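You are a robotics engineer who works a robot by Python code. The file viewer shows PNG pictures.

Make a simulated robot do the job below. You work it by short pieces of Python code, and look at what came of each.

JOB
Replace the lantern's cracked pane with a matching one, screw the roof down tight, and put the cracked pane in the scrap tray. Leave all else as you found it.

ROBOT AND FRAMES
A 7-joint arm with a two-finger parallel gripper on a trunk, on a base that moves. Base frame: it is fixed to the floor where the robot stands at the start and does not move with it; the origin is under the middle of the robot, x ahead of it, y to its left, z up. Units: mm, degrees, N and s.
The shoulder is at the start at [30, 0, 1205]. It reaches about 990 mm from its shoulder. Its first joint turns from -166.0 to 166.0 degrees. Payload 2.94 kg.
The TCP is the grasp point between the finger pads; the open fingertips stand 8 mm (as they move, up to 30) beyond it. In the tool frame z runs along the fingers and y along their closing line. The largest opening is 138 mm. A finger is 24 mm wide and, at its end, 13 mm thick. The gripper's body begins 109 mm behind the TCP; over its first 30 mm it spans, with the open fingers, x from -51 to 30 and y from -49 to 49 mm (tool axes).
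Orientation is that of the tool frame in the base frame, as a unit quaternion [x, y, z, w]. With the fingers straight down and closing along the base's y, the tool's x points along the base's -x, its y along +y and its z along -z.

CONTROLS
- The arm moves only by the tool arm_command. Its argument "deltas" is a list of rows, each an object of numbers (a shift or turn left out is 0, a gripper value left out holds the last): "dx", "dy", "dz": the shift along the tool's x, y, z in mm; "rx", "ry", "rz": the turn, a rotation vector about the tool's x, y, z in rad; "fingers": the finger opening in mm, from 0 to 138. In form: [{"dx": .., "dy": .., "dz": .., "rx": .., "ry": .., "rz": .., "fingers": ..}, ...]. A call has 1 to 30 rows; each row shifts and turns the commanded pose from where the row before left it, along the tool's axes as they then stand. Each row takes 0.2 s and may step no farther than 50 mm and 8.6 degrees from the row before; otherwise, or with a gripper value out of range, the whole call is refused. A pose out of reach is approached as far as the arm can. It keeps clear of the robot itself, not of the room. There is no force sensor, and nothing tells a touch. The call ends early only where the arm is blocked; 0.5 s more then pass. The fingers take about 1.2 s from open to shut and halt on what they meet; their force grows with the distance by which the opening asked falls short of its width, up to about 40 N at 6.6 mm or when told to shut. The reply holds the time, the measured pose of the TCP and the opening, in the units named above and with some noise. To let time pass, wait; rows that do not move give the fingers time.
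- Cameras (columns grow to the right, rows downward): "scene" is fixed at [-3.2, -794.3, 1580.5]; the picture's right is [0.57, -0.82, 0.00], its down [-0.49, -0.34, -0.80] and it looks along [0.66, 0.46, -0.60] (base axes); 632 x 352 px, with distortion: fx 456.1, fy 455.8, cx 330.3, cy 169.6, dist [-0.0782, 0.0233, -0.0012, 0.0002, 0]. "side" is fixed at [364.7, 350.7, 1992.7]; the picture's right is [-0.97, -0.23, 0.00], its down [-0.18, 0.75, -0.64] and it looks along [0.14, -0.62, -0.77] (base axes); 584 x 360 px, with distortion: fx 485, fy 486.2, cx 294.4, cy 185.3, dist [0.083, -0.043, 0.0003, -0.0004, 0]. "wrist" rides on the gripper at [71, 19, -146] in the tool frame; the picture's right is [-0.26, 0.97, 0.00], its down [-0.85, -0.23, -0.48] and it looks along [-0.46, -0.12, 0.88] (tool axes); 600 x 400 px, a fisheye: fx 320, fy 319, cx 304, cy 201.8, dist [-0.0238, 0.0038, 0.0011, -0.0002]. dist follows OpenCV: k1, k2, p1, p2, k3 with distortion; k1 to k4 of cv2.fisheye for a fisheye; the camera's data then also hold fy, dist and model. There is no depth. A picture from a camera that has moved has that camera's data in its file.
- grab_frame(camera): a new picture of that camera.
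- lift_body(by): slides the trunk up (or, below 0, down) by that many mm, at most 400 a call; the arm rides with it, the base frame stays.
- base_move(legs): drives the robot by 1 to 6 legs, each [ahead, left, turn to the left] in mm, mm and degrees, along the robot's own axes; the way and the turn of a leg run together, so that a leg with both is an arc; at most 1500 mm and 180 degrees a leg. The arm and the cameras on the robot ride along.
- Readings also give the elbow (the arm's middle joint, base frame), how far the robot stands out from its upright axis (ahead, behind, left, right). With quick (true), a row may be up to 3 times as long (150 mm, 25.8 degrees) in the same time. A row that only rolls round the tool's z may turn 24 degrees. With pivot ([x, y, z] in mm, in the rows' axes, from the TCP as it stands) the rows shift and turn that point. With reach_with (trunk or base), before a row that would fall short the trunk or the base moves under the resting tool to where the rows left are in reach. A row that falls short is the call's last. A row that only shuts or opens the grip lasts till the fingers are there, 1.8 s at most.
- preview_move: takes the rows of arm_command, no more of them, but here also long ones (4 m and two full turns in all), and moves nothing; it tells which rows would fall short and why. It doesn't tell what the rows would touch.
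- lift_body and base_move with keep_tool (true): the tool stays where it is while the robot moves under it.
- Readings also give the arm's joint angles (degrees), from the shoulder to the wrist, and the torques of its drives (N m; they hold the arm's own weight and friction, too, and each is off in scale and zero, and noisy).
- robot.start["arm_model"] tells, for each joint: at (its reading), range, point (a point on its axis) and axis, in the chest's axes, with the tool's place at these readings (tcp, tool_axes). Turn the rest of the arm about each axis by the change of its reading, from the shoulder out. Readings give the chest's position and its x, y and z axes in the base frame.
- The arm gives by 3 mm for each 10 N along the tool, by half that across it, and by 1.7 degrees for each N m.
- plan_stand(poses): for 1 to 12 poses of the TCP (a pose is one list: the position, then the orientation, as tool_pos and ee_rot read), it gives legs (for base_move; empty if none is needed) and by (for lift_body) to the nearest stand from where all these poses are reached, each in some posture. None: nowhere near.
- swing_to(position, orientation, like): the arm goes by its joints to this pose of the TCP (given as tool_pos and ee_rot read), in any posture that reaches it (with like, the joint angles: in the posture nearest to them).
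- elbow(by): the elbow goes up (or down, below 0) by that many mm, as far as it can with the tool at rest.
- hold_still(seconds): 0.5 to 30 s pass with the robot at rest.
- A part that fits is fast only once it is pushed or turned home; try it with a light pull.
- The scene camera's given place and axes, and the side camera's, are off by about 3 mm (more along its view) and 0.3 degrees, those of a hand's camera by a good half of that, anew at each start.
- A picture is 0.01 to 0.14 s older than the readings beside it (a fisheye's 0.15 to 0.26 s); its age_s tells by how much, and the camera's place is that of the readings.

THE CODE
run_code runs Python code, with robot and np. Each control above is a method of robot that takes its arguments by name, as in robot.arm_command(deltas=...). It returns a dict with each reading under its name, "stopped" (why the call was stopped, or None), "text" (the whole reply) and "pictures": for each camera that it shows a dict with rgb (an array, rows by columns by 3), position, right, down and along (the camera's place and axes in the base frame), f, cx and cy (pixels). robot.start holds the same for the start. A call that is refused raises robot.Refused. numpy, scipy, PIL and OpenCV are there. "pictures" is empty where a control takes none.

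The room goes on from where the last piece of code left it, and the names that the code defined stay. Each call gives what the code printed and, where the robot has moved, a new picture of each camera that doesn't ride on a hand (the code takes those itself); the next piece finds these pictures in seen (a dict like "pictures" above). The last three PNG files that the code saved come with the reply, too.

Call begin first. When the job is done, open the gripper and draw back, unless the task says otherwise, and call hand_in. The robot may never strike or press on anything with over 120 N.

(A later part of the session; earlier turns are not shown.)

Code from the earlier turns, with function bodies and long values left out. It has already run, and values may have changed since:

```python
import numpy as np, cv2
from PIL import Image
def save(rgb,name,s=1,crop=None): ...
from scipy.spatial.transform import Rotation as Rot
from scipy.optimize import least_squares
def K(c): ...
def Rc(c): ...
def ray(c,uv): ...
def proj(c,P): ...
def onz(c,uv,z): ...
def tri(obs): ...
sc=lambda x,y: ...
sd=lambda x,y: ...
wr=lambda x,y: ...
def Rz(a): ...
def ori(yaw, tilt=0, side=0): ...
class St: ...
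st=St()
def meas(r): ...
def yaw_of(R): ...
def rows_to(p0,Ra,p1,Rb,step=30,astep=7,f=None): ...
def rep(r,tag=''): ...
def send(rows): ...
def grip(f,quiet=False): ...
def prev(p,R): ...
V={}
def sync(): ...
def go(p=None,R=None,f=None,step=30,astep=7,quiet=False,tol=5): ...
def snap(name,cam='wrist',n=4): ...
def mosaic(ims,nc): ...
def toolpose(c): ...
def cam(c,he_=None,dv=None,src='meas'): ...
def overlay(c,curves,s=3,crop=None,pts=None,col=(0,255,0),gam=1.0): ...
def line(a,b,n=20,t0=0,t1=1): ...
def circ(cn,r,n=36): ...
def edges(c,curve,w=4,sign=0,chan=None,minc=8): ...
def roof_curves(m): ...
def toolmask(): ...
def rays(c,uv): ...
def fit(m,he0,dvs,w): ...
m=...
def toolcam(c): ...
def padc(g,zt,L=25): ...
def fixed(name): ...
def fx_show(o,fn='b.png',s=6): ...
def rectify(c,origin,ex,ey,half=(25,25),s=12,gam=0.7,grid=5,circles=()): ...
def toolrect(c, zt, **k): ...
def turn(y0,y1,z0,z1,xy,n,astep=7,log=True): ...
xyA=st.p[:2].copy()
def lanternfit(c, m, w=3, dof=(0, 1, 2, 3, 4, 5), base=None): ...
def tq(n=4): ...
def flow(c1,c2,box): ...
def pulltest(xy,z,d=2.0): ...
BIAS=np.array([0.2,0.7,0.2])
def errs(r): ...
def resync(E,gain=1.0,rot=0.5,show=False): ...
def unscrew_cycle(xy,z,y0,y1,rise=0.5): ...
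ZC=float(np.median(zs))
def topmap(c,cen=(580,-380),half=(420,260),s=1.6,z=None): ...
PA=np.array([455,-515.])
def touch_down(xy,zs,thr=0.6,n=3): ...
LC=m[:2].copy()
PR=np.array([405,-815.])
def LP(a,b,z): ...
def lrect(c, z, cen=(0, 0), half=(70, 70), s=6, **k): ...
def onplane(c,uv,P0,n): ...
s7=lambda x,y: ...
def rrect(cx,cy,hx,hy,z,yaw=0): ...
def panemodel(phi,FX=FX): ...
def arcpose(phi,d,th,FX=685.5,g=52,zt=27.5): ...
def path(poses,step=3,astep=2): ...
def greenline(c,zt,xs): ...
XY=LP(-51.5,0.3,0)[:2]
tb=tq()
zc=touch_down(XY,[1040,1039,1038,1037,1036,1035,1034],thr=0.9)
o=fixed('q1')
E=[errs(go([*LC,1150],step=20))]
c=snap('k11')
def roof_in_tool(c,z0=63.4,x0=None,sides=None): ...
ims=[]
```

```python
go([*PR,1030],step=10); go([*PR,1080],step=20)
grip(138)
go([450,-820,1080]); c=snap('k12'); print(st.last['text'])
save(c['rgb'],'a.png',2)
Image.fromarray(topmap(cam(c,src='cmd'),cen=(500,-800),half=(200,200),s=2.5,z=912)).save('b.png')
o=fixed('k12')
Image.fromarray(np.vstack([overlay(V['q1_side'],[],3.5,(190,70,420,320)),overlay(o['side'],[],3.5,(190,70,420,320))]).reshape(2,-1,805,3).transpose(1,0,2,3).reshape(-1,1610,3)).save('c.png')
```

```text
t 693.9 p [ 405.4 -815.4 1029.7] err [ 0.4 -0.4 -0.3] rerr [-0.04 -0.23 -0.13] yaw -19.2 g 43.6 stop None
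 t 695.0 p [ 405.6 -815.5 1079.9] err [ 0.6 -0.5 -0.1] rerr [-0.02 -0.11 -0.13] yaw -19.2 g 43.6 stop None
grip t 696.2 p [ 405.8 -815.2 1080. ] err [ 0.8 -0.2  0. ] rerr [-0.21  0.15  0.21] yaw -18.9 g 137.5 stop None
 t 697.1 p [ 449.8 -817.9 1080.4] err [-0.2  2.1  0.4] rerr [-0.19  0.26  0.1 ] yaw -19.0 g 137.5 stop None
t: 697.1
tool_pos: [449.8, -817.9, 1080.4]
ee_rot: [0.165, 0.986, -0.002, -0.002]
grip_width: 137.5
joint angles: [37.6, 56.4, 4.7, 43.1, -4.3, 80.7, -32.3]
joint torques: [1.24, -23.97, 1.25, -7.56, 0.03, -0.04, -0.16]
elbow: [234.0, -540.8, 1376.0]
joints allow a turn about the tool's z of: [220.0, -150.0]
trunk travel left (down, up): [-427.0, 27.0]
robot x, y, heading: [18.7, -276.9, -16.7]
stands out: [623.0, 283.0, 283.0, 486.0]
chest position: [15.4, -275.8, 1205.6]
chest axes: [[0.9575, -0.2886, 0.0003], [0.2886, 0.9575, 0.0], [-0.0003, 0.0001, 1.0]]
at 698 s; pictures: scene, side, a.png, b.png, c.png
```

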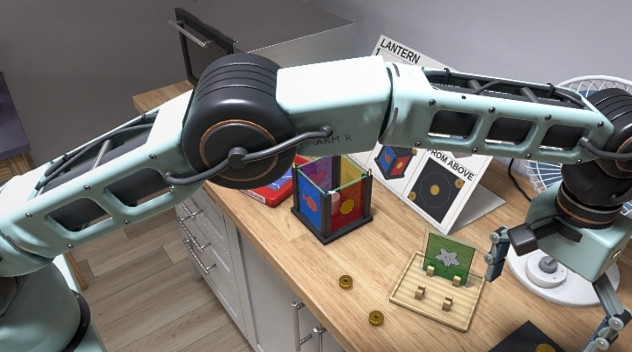

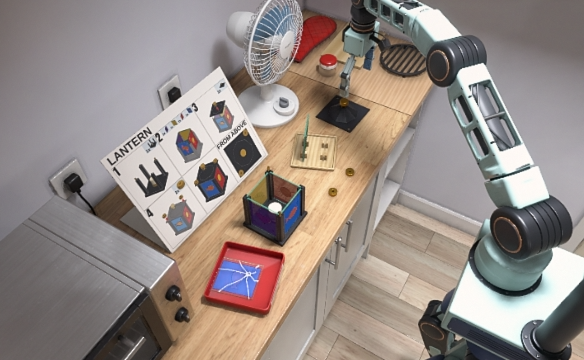

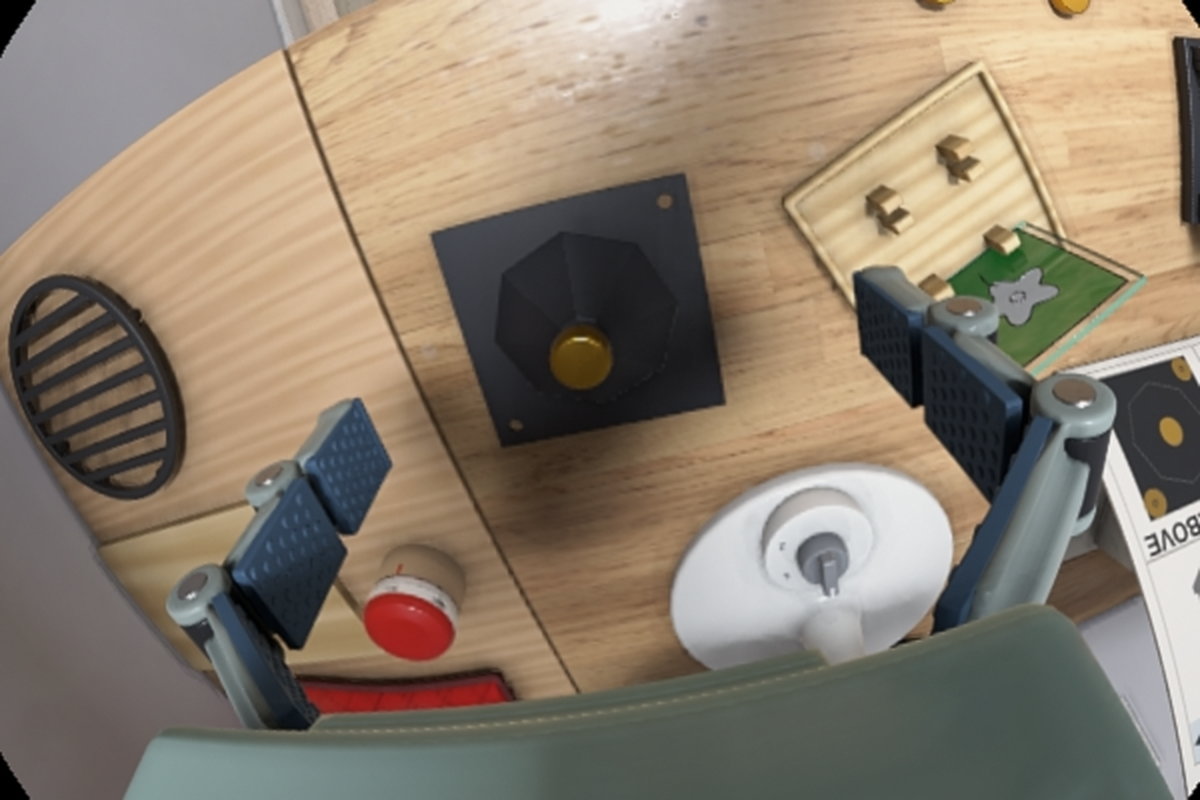

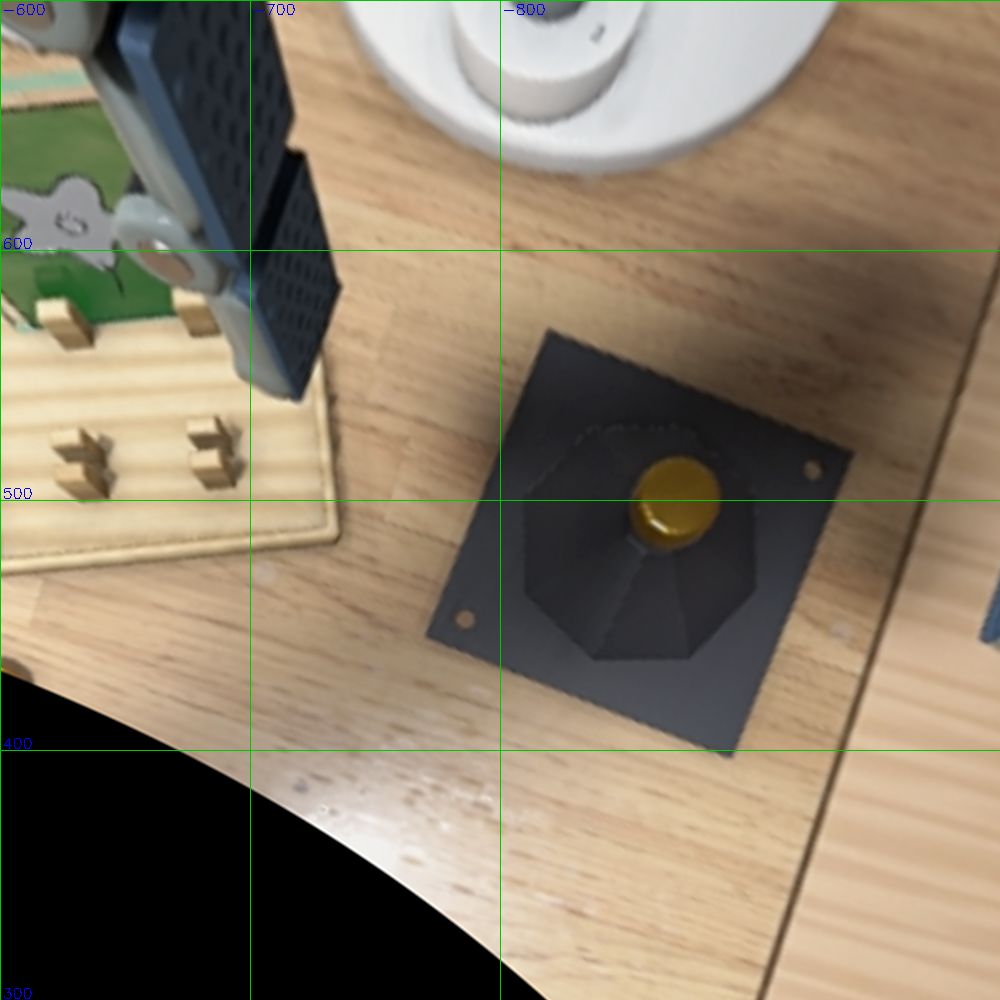

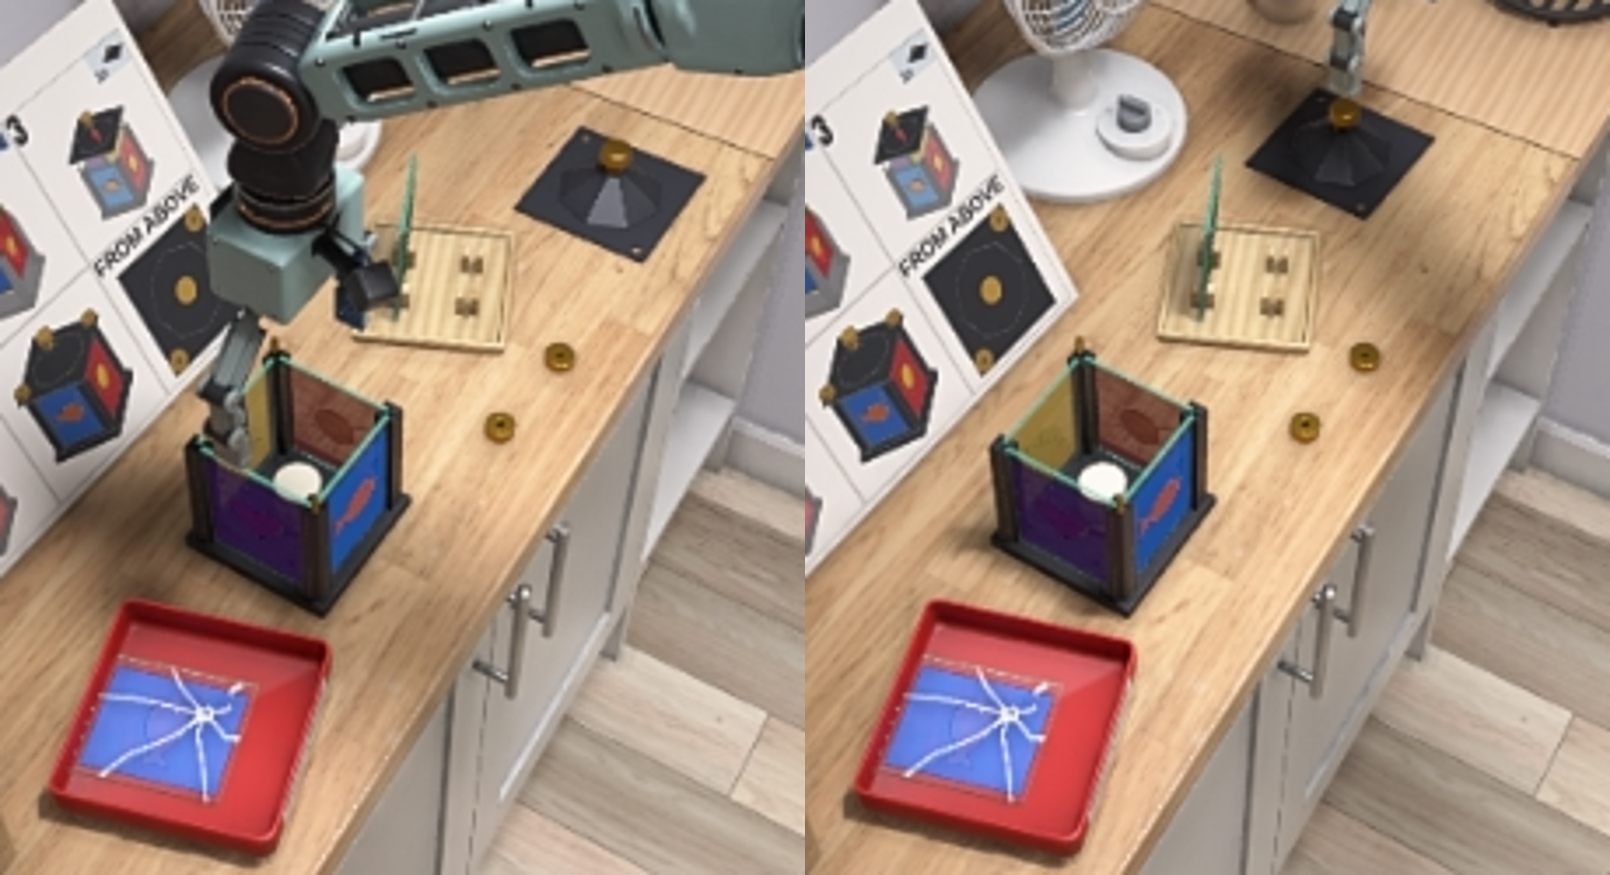

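```python
go([430,-780,1130])
r=robot.base_move(legs=[[25,-95,0]],keep_tool=True); print(r['text'])
sync(); st.p-=BIAS
PR=np.array([482.5,-856.1]); YR=-21.8
print(prev([*PR,976],ori(YR)))
E=[errs(go([*PR,1120],ori(YR)))]
E.append(errs(go([*PR,1080],step=15))); E.append(errs(go([*PR,1045],step=15))); E.append(errs(go([*PR,1025],step=10)))
resync(E,show=True)
go([*PR,1015],ori(YR),step=5); c=snap('k13')
x,im=roof_in_tool(c,1015-912.2); print(x); Image.fromarray(im).save('a.png')
print(st.last['text'])
```

```text
t 698.8 p [ 430.2 -779.3 1130.8] err [0.2 0.7 0.8] rerr [-0.21  0.15  0.21] yaw -18.9 g 137.5 stop None
t: 701.4
tool_pos: [431.1, -779.8, 1131.1]
ee_rot: [0.164, 0.986, -0.002, -0.001]
grip_width: 137.5
joint angles: [34.0, 31.4, 8.1, 79.9, -4.8, 69.0, -23.3]
joint torques: [1.4, -18.79, 1.82, -8.39, -0.02, 0.14, -0.06]
elbow: [180.6, -550.4, 1495.6]
trunk travel left (down, up): [-428.0, 26.0]
robot x, y, heading: [13.8, -376.6, -16.8]
stands out: [569.0, 283.0, 283.0, 359.0]
chest position: [13.6, -376.5, 1208.5]
chest axes: [[0.9575, -0.2885, -0.0004], [0.2885, 0.9575, 0.0004], [0.0002, -0.0004, 1.0]]
every row is in reach
 t 703.7 p [ 482.2 -855.1 1120.3] err [-0.3  1.   0.3] rerr [-0.05  0.36  0.01] yaw -21.8 g 137.5 stop None
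 t 704.8 p [ 482.4 -855.6 1079. ] err [-0.1  0.5 -1. ] rerr [-0.16  0.38  0.01] yaw -21.8 g 137.5 stop None
 t 705.8 p [ 482.4 -855.5 1044.7] err [-0.1  0.6 -0.3] rerr [-0.16  0.38  0.01] yaw -21.8 g 137.5 stop None
 t 706.6 p [ 482.9 -855.8 1024.7] err [ 0.4  0.3 -0.3] rerr [-0.2   0.16 -0.1 ] yaw -21.9 g 137.5 stop None
  resync [-0.23 -0.1  -0.53 -0.14  0.32 -0.02] sd [0.26 0.25 0.46 0.06 0.09 0.05]
 t 707.3 p [ 481.5 -854.2 1014. ] err [-1.   1.9 -1. ] rerr [ 0.2  -0.16 -0.1 ] yaw -21.9 g 137.5 stop None
[  0.38   0.09 102.08   0.08   0.27  -0.42]
t: 707.3
tool_pos: [481.5, -854.2, 1014.0]
ee_rot: [0.19, 0.982, 0.002, 0.001]
grip_width: 137.5
joint angles: [33.3, 53.6, 6.1, 59.9, -5.1, 66.7, -22.5]
joint torques: [1.07, -22.25, 1.53, -8.38, -0.05, 0.21, -0.05]
elbow: [241.9, -618.8, 1394.8]
joints allow a turn about the tool's z of: [220.0, -170.0]
trunk travel left (down, up): [-428.0, 26.0]
robot x, y, heading: [13.7, -376.6, -16.8]
stands out: [639.0, 283.0, 283.0, 417.0]
chest position: [13.3, -376.0, 1208.5]
chest axes: [[0.9575, -0.2885, 0.0], [0.2885, 0.9575, 0.0], [0.0, 0.0001, 1.0]]
at 708 s; pictures: scene, side, a.png
```

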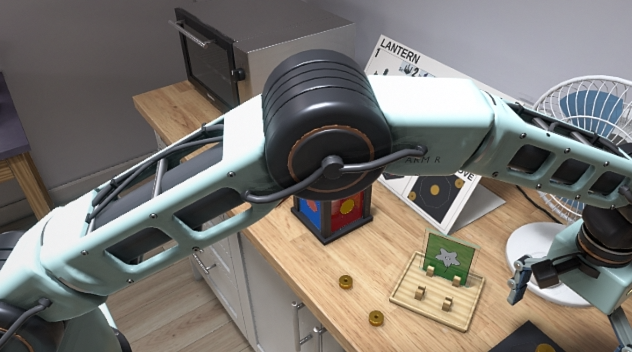

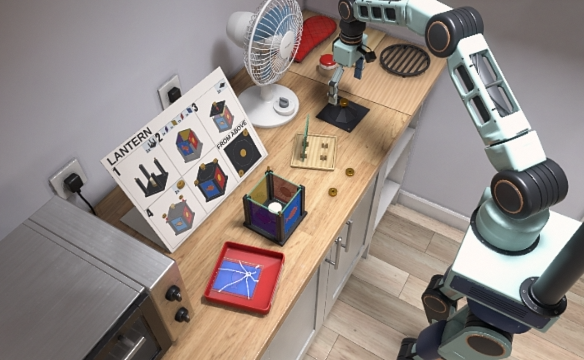

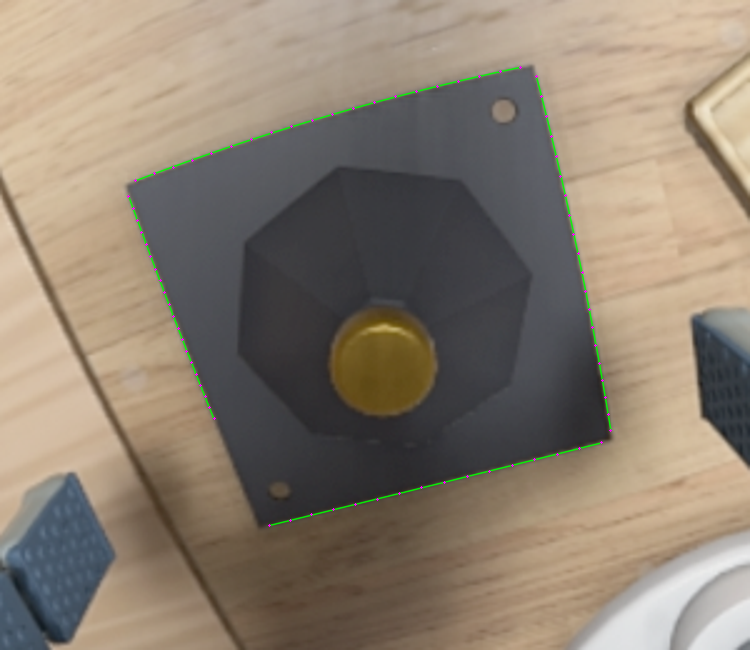

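```python
YR=-21.4
grip(44)
go([*PR,995],ori(YR),step=8); c=snap('k14',n=2); x,im=roof_in_tool(c,995-912.2); print(x)
assert np.abs(x[:2]).max()<2.5 and abs(x[2]-82.8)<3
go([*PR,976.3],step=4); c=snap('k15'); x,im0=roof_in_tool(c); print(x)
assert np.abs(x[:2]).max()<2.5
r=grip(18); assert 25<r['grip_width']<30
go([*PR,985],step=3); go([*PR,1030],step=12)
c=snap('k16'); x,im=roof_in_tool(c); print(x)
Image.fromarray(np.hstack([im0,im])).save('a.png')
```

```text
grip t 709.0 p [ 481.6 -854.4 1014.3] err [-0.9  1.7 -0.7] rerr [ 0.2  -0.16 -0.1 ] yaw -21.9 g 44.4 stop None
 t 710.1 p [ 481.7 -855.5  995.4] err [-0.8  0.6  0.4] rerr [ 0.07 -0.25 -0.03] yaw -21.4 g 44.4 stop None
[ 0.4   0.17 81.39 -0.09  0.26  0.07]
 t 711.9 p [ 482.8 -855.1  977.5] err [0.3 1.  1.2] rerr [ 0.07 -0.25 -0.03] yaw -21.4 g 44.4 stop None
[ 0.77  0.55 62.81  0.01  0.19  0.05]
grip t 713.2 p [ 483.  -855.3  976.9] err [0.5 0.8 0.6] rerr [ 0.07 -0.25 -0.03] yaw -21.4 g 27.5 stop None
 t 714.2 p [ 481.9 -856.6  985.7] err [-0.6 -0.5  0.7] rerr [ 0.07 -0.25 -0.03] yaw -21.4 g 27.5 stop None
 t 715.5 p [ 483.1 -855.7 1030.2] err [0.6 0.4 0.2] rerr [ 0.07 -0.25 -0.03] yaw -21.4 g 27.5 stop None
[ 1.27 -0.07 63.09  0.13  0.21  0.07]
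at 716 s; pictures: scene, side, a.png
```

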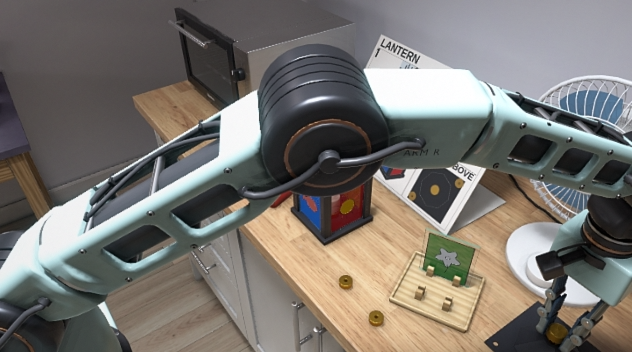

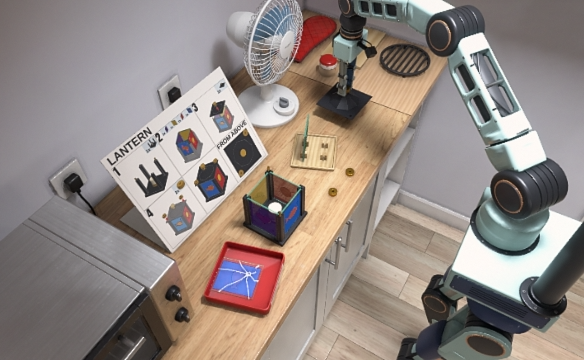

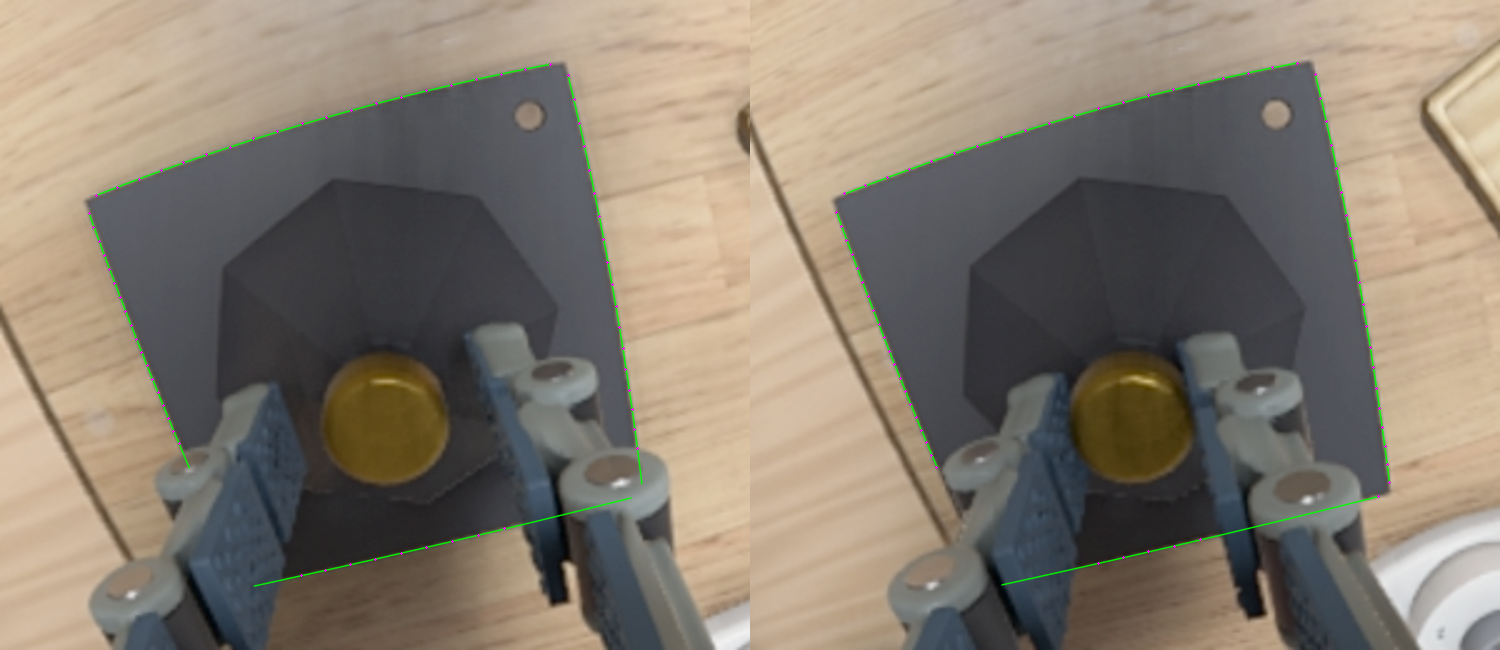

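```python
go([455,-820,1100],step=20); go([450,-790,1160],step=20)
E=[errs(go([520,-560,1160],ori(-19.1),step=22))]
XY=LP(0.9,0,0)[:2]
E.append(errs(go([*XY,1160],step=20)))
o=fixed('m0')
for k,box in (('scene',(295,215,345,248)),('scene',(345,200,378,230)),('side',(240,215,290,248))): print(k,flow(V['k7_'+k],o[k],box))
E.append(errs(go([*XY,1145],step=8))); E.append(errs(go([*XY,1130],step=6)))
resync(E[1:],gain=0.8,show=True)
go([*XY,1120],ori(-19.1),step=4); c=snap('m1'); o=fixed('m1')
x,im=roof_in_tool(c); print(x)
def relpose(c,ref,roofmask=True):
    # tool pose in c relative to the reference view, from counter-plane features
    mk=np.zeros((400,600),np.uint8); 
    out=[]
    for cc in (ref,c):
        im=rectify(cam(cc,src='cmd'),[*LC,ZC],[0,-1,0],[-1,0,0],half=(260,200),s=2,gam=1,grid=0)
        out.append(cv2.cvtColor(im,cv2.COLOR_RGB2GRAY))
    return out
a,b=relpose(c,V['k6'])
Image.fromarray(np.dstack([a,b,b])).save('a.png')
Image.fromarray(np.hstack([overlay(V['k6'],[],8,(310,20,410,120),gam=0.6),overlay(c,[],8,(310,20,410,120),gam=0.6)])).save('b.png')
fx_show(o,'c.png')
```

```text
t 717.4 p [ 455.2 -819.2 1101.1] err [0.2 0.8 1.1] rerr [ 0.07 -0.25 -0.03] yaw -21.4 g 27.5 stop None
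 t 718.6 p [ 449.2 -789.8 1160.4] err [-0.8  0.2  0.4] rerr [ 0.07 -0.25 -0.03] yaw -21.4 g 27.5 stop None
 t 721.2 p [ 518.4 -559.4 1160.4] err [-1.6  0.6  0.4] rerr [0.25 0.08 0.1 ] yaw -19.0 g 27.5 stop None
 t 723.7 p [ 590.4 -388.8 1159.7] err [-1.22  0.66 -0.3 ] rerr [ 0.34 -0.06  0.1 ] yaw -19.0 g 27.5 stop None
scene [0.3  0.14 0.98]
scene [-0.13  0.24  1.  ]
side [-0.09 -0.24  0.99]
 t 724.4 p [ 591.8 -387.9 1145.1] err [0.18 1.56 0.1 ] rerr [ 0.34 -0.06  0.1 ] yaw -19.0 g 27.5 stop None
 t 725.4 p [ 592.7 -388.3 1131.8] err [1.08 1.16 1.8 ] rerr [ 0.32 -0.17  0.1 ] yaw -19.0 g 27.5 stop None
  resync [-0.19  0.42  0.33  0.33 -0.09  0.1 ] sd [0.95 0.37 0.91 0.01 0.05 0.  ]
 t 726.5 p [ 590.8 -386.8 1120.4] err [-0.82  2.66  0.4 ] rerr [-0.13 -0.09 -0.01] yaw -19.1 g 27.5 stop None
[ 1.26 -0.08 63.13  0.15  0.09  0.05]
at 727 s; pictures: scene, side, a.png, b.png, c.png
```

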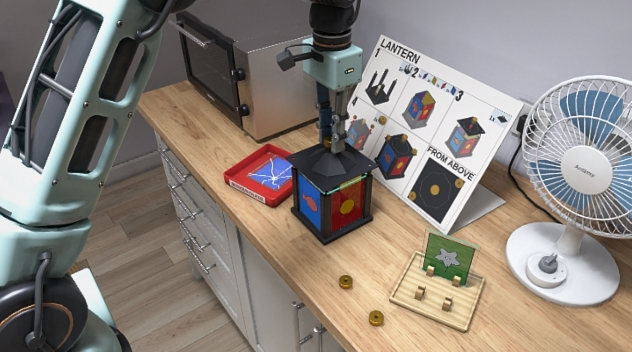

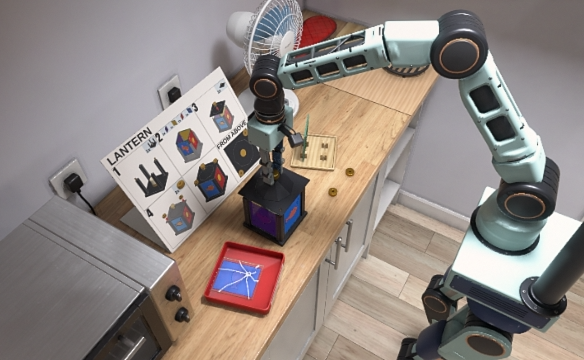

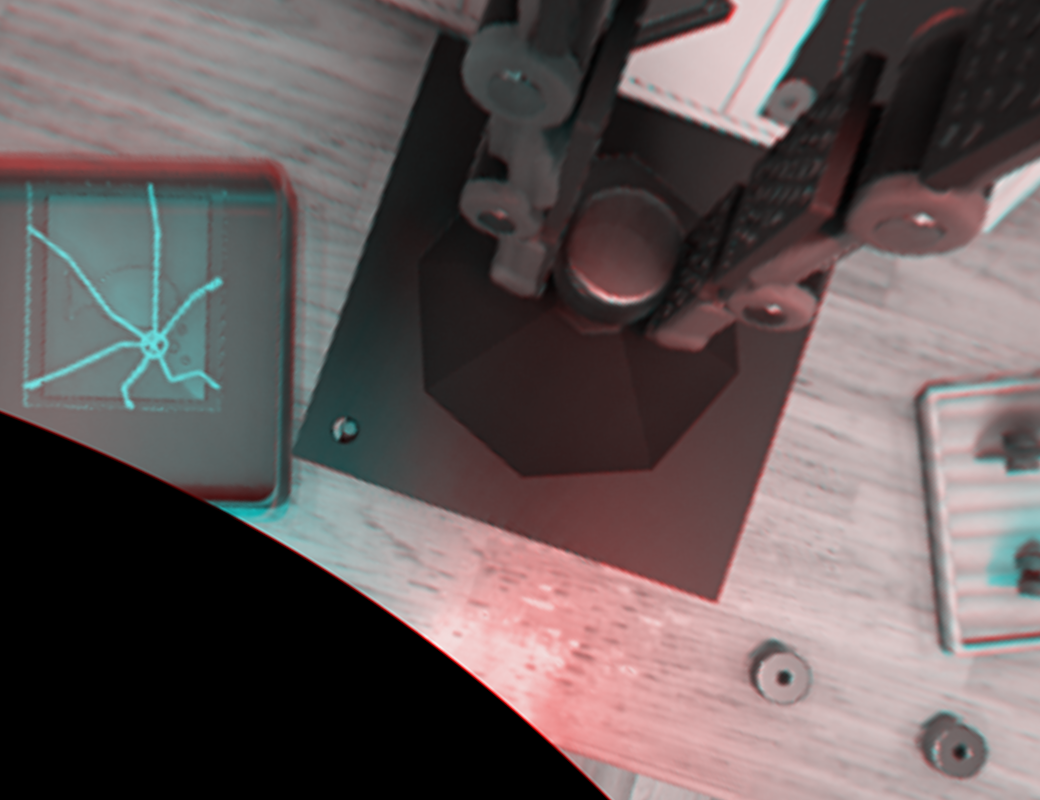

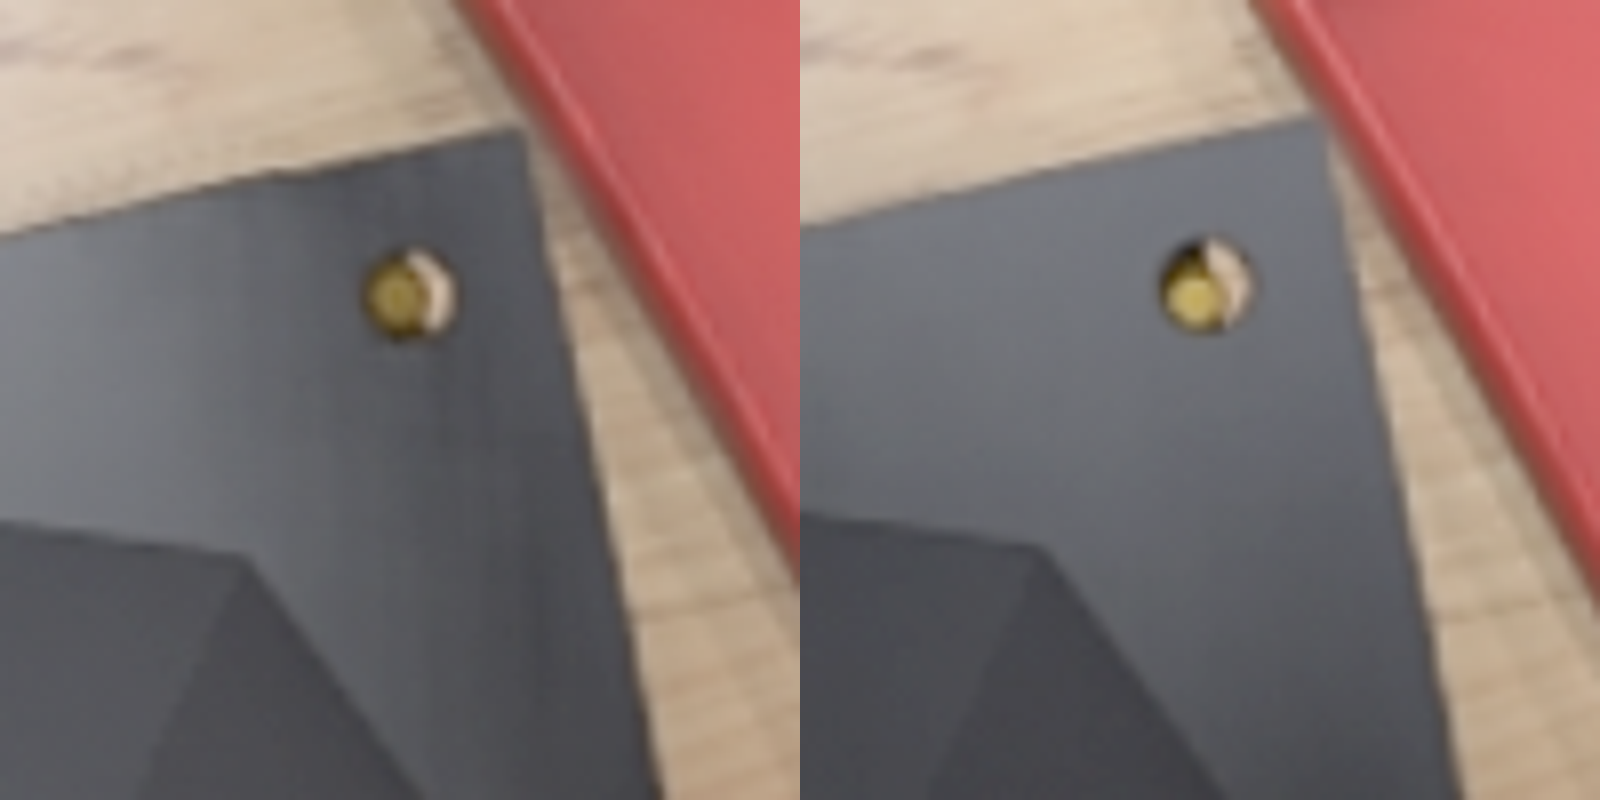

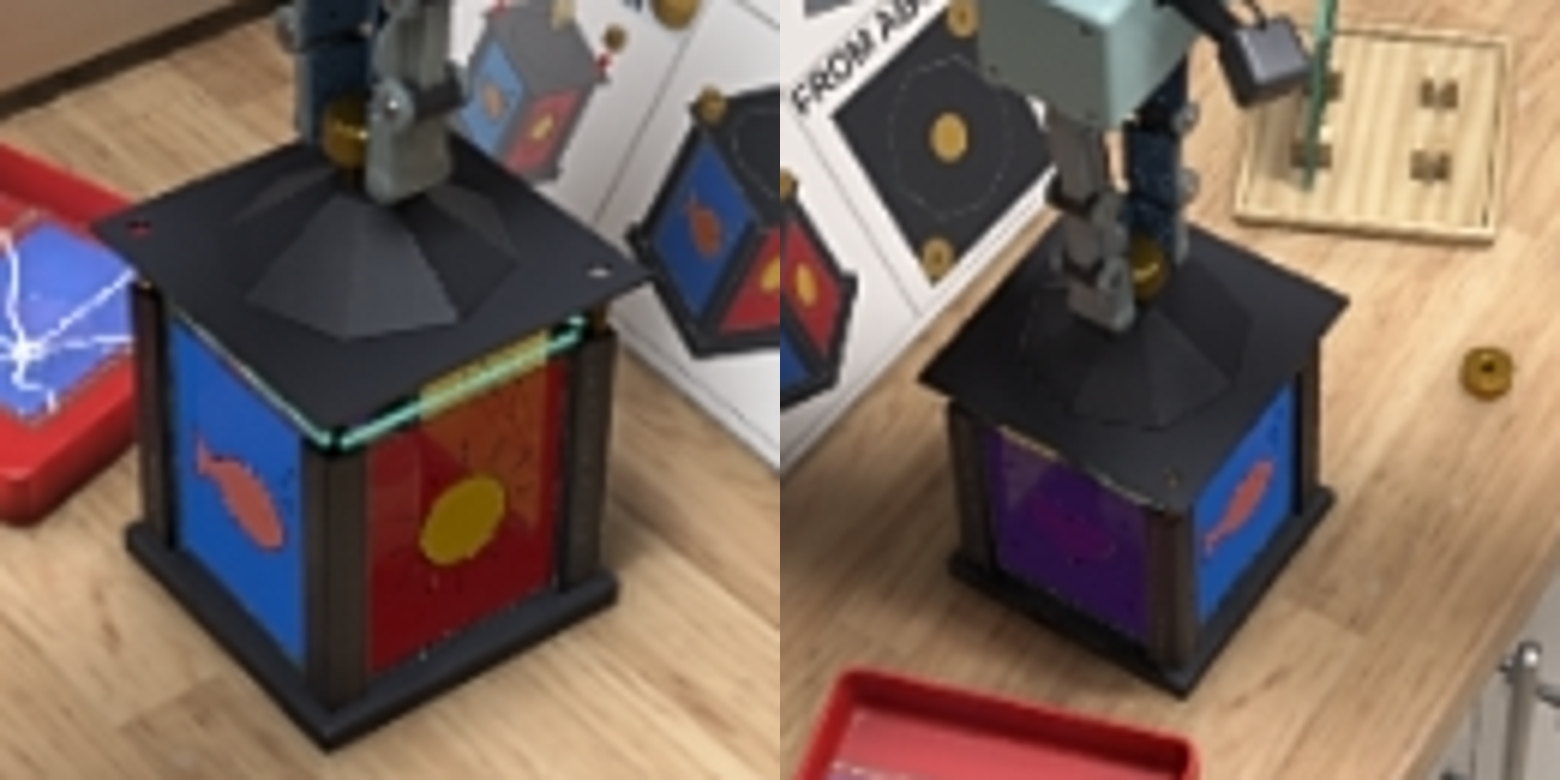

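```python
XY=LP(1.8,-0.25,0)[:2]
go([*XY,1116],step=2); c=snap('m2')
a=overlay(c,[],6,(310,20,410,120),gam=0.6)
zc=touch_down(XY,[1114,1112.5,1111,1109.5,1108,1106,1104,1102.5,1101.5,1100.5,1099.5,1098.5,1097.5],thr=1.0)
print(zc)
c=snap('m3'); b=overlay(c,[],6,(310,20,410,120),gam=0.6)
Image.fromarray(np.hstack([a,b,overlay(V['k3'],[],6,(310,20,410,120),gam=0.6)])).save('a.png')
print(roof_in_tool(c)[0])
fx_show(fixed('m3'),'b.png')
```

```text
t 727.8 p [ 593.3 -390.6 1117.1] err [ 0.91 -0.61  1.1 ] rerr [-0.02 -0.11 -0.01] yaw -19.1 g 27.5 stop None
1114 [592.4, -389.6, 1114.6] [ 0.18  0.09  0.09 -0.16 -0.02 -0.03  0.04]
1112.5 [591.8, -389.1, 1114.4] [ 0.14 -0.09  0.17 -0.29 -0.02 -0.04  0.01]
1111 [592.2, -388.8, 1113.4] [ 0.11  0.16  0.02 -0.25 -0.04 -0.03  0.05]
1109.5 [591.4, -388.3, 1110.4] [-0.04 -0.18  0.14 -0.14 -0.01 -0.03  0.02]
1108 [592.9, -388.9, 1109.5] [-0.01 -0.    0.04 -0.15 -0.03 -0.02  0.04]
1106 [593.6, -389.5, 1107.9] [ 0.2   0.02  0.05 -0.23  0.   -0.05  0.05]
1104 [592.8, -389.3, 1104.6] [-0.01 -0.12 -0.06 -0.19 -0.02 -0.    0.01]
1102.5 [591.6, -389.0, 1104.4] [-0.09 -0.02  0.18 -0.05 -0.02  0.01  0.03]
1101.5 [592.8, -389.0, 1104.3] [ 0.21  0.02  0.29 -0.09 -0.07  0.02  0.05]
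1100.5 [591.9, -389.4, 1102.6] [ 0.13 -0.16  0.22 -0.11  0.01 -0.04  0.02]
1099.5 [592.6, -389.9, 1101.2] [ 0.08 -0.44  0.08  0.17 -0.01 -0.01 -0.01]
1098.5 [592.8, -389.7, 1099.3] [-0.12  0.9   0.05  0.31  0.07 -0.09  0.03]
1097.5 [592.9, -389.7, 1099.3] [-0.45  2.41 -0.44  1.07 -0.13  0.23  0.06]
1097.5
[ 1.46 -0.04 63.06  0.09 -0.03  0.07]
at 756 s; pictures: scene, side, a.png, b.png
```

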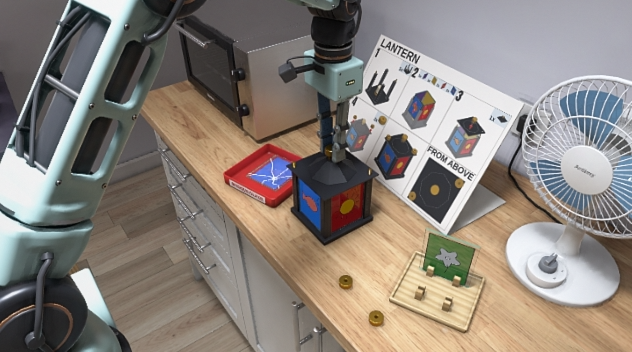

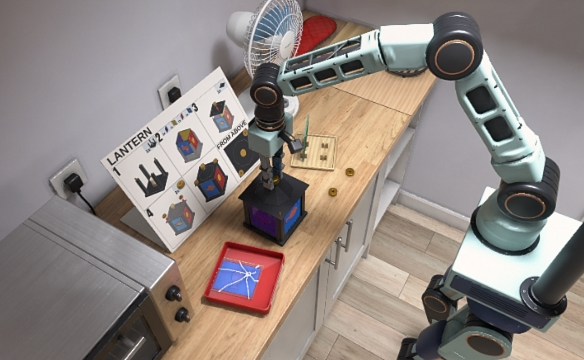

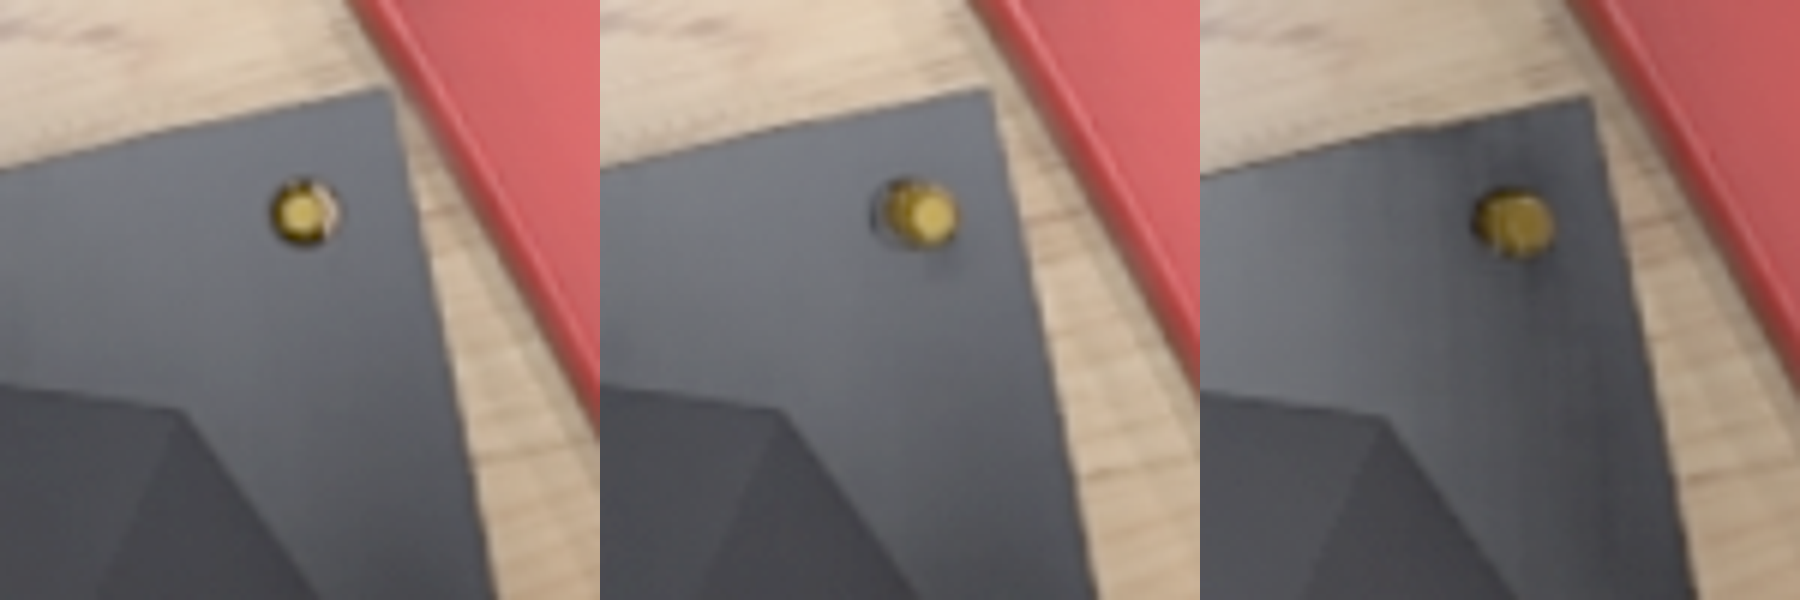

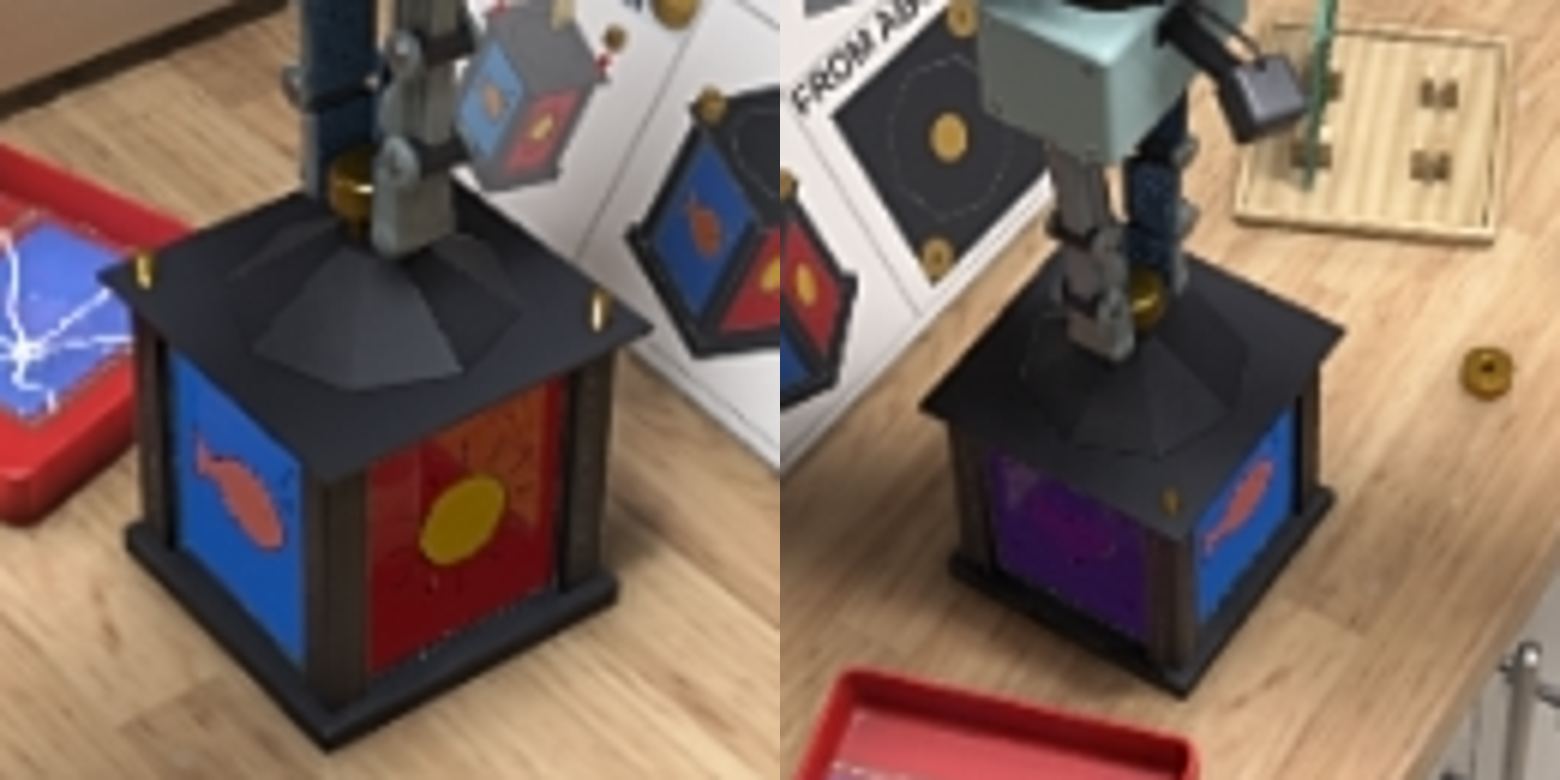

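```python
go([*XY,1098.5],step=1,tol=7); grip(44)
go([*XY,1135],step=10,tol=7)
E=[errs(go([*XY,1155],tol=7))]; grip(40)
E.append(errs(go([*PA,1155],ori(25.9)))); E.append(errs(go([*PA,1070]))); E.append(errs(go([*PA,1010],step=20))); E.append(errs(go([*PA,985],step=10)))
resync(E[1:],gain=0.8,show=True)
go([*PA,970],ori(25.9),step=6); c=snap('u1')
Image.fromarray(np.hstack([toolrect(c,970-921.5,circles=(13,3),half=(30,30),s=10),overlay(c,[],2,(150,50,450,350))])).save('a.png')
print(st.last['text'])
```

```text
t 756.7 p [ 592.9 -389.7 1099.2] err [0.51 0.29 0.7 ] rerr [ 0.09 -0.13  0.1 ] yaw -19.0 g 27.5 stop None
grip t 757.4 p [ 592.6 -389.6 1099. ] err [0.21 0.39 0.5 ] rerr [ 0.09 -0.13  0.1 ] yaw -19.0 g 43.9 stop None
 t 758.6 p [ 591.5 -389.9 1135.9] err [-0.89  0.09  0.9 ] rerr [ 0.09 -0.13  0.1 ] yaw -19.0 g 43.9 stop None
 t 759.3 p [ 591.  -388.7 1157.1] err [-1.39  1.29  2.1 ] rerr [ 0.09 -0.13  0.1 ] yaw -19.0 g 43.9 stop None
grip t 759.8 p [ 591.1 -388.6 1156.9] err [-1.29  1.39  1.9 ] rerr [ 0.09 -0.13  0.1 ] yaw -19.0 g 39.7 stop None
 t 761.7 p [ 454.7 -514.8 1156.5] err [-0.3  0.2  1.5] rerr [ 0.09  0.14 -0.13] yaw 25.8 g 39.7 stop None
 t 762.7 p [ 453.2 -515.4 1071.3] err [-1.8 -0.4  1.3] rerr [ 0.06  0.25 -0.25] yaw 25.7 g 39.7 stop None
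 t 763.7 p [ 454.4 -513.3 1009.3] err [-0.6  1.7 -0.7] rerr [ 0.17  0.27 -0.25] yaw 25.7 g 39.7 stop None
 t 764.7 p [ 454.3 -513.3  986.4] err [-0.7  1.7  1.4] rerr [ 0.06  0.25 -0.25] yaw 25.7 g 39.7 stop None
  resync [-1.05  0.1   0.67  0.09  0.23 -0.22] sd [0.57 0.92 0.91 0.05 0.05 0.05]
 t 765.7 p [ 454.4 -514.3  971.5] err [-0.6  0.7  1.5] rerr [-0.33 -0.08  0.34] yaw 26.2 g 39.7 stop None
t: 765.7
tool_pos: [454.4, -514.3, 971.5]
ee_rot: [-0.227, 0.974, -0.003, 0.0]
grip_width: 39.7
joint angles: [14.7, 29.5, 16.9, 116.0, -14.5, 36.4, -31.1]
joint torques: [1.08, -15.74, 1.81, -5.83, -0.1, -0.01, -0.05]
elbow: [220.5, -481.6, 1506.8]
joints allow a turn about the tool's z of: [270.0, -180.0]
trunk travel left (down, up): [-428.0, 26.0]
robot x, y, heading: [13.7, -376.6, -16.8]
stands out: [518.0, 283.0, 283.0, 283.0]
chest position: [12.7, -375.7, 1207.1]
chest axes: [[0.9575, -0.2885, 0.0001], [0.2885, 0.9575, -0.0001], [0.0, 0.0001, 1.0]]
at 766 s; pictures: scene, side, a.png
```

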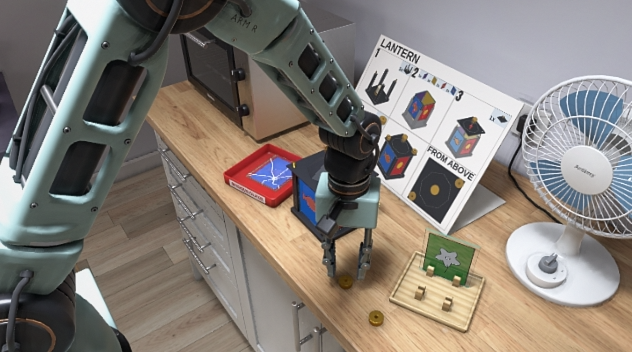

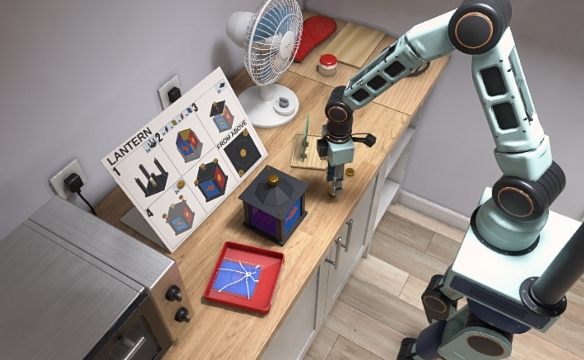

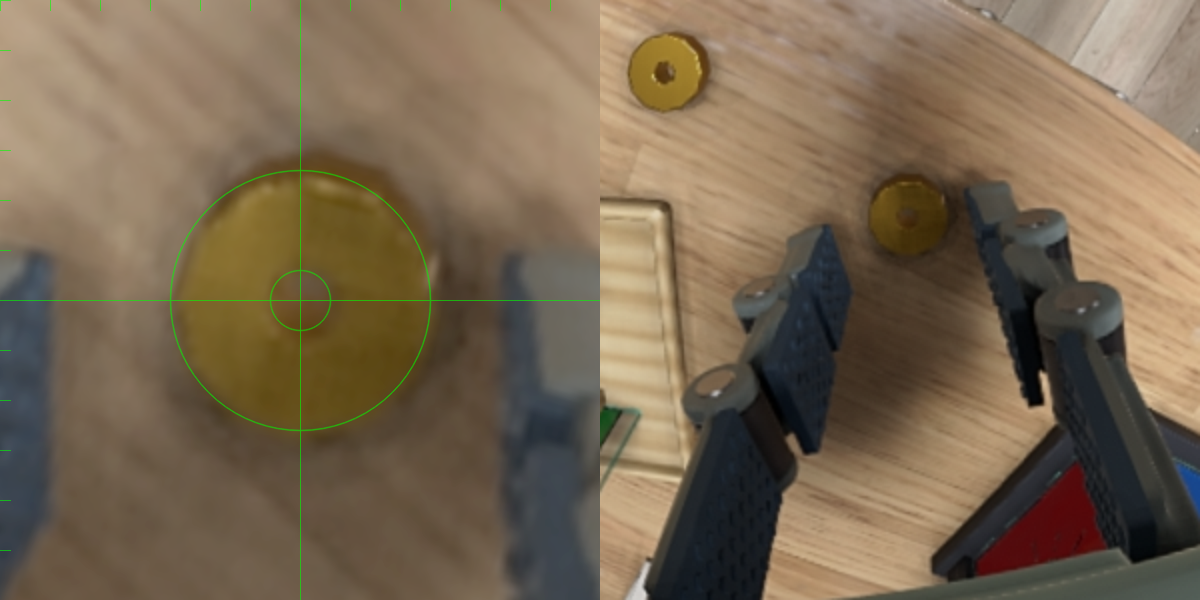

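```python
xy=PA+[0.15,0.6]
go([*xy,950],step=6); go([*xy,941.5],step=3)
c=snap('u2'); a=toolrect(c,19.8,circles=(13,3),half=(25,25),s=10)
r=grip(15); assert 24<r['grip_width']<27.5
go([*xy,960],step=6); go([*xy,1060],step=25); go([*xy,1150])
c=snap('u3'); b=toolrect(c,19.8,circles=(13,3),half=(25,25),s=10)
E=[errs(go([*xyA,1150],ori(115.9)))]
E.append(errs(go([*xyA,1140],step=8))); E.append(errs(go([*xyA,1130],step=5)))
resync(E,gain=0.8,show=True)
go([*xyA,1122],ori(115.9),step=4); c=snap('u4')
d=toolrect(c,1122-1047,circles=(2,),half=(25,25),s=10); e=toolrect(V['a10'],1125-1047,circles=(2,),half=(25,25),s=10)
Image.fromarray(mosaic([a,b,d,e],2)).save('a.png')
print(st.last['text'])
```

```text
t 767.4 p [ 454.6 -513.7  950.8] err [-0.55  0.7   0.8 ] rerr [-0.36  0.03  0.45] yaw 26.4 g 39.7 stop None
 t 768.5 p [ 455.5 -514.6  942.3] err [ 0.35 -0.2   0.8 ] rerr [-0.42 -0.21  0.34] yaw 26.2 g 39.7 stop None
grip t 769.7 p [ 455.4 -514.5  942.1] err [ 0.25 -0.1   0.6 ] rerr [-0.2  -0.16  0.34] yaw 26.2 g 25.7 stop None
 t 771.0 p [ 455.9 -515.5  960.3] err [ 0.75 -1.1   0.3 ] rerr [-0.2  -0.16  0.34] yaw 26.2 g 25.7 stop None
 t 772.2 p [ 454.7 -513.6 1061.5] err [-0.45  0.8   1.5 ] rerr [0.   0.   0.34] yaw 26.2 g 25.7 stop None
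 t 773.2 p [ 455.9 -514.1 1151. ] err [0.75 0.3  1.  ] rerr [-0.09 -0.14  0.34] yaw 26.2 g 25.7 stop None
 t 776.6 p [ 557.8 -321.6 1149.7] err [-0.61 -0.93 -0.3 ] rerr [ 0.17 -0.38  0.09] yaw 116.0 g 25.7 stop None
 t 777.4 p [ 557.  -320.5 1140.4] err [-1.41  0.17  0.4 ] rerr [ 0.07 -0.32 -0.17] yaw 115.7 g 25.7 stop None
 t 778.2 p [ 557.8 -321.3 1130.8] err [-0.61 -0.63  0.8 ] rerr [ 0.23 -0.28 -0.17] yaw 115.7 g 25.7 stop None
  resync [-1.08 -1.17  0.1   0.16 -0.32 -0.08] sd [0.38 0.46 0.45 0.07 0.04 0.12]
 t 779.2 p [ 558.4 -320.1 1123.2] err [-0.01  0.57  1.2 ] rerr [ 0.    0.   -0.07] yaw 115.8 g 25.7 stop None
t: 779.2
tool_pos: [558.4, -320.1, 1123.2]
ee_rot: [0.847, -0.531, 0.0, 0.0]
grip_width: 25.7
joint angles: [3.3, 31.2, 38.5, 88.9, -20.5, 67.3, -93.4]
joint torques: [1.3, -17.1, 3.74, -7.44, -0.1, 0.07, -0.14]
elbow: [244.5, -437.3, 1500.9]
joints allow a turn about the tool's z of: [290.0, -110.0]
trunk travel left (down, up): [-428.0, 26.0]
robot x, y, heading: [13.7, -376.6, -16.8]
stands out: [562.0, 283.0, 283.0, 283.0]
chest position: [12.8, -375.8, 1207.1]
chest axes: [[0.9575, -0.2885, -0.0001], [0.2885, 0.9575, -0.0001], [0.0001, 0.0, 1.0]]
at 780 s; pictures: scene, side, a.png
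```

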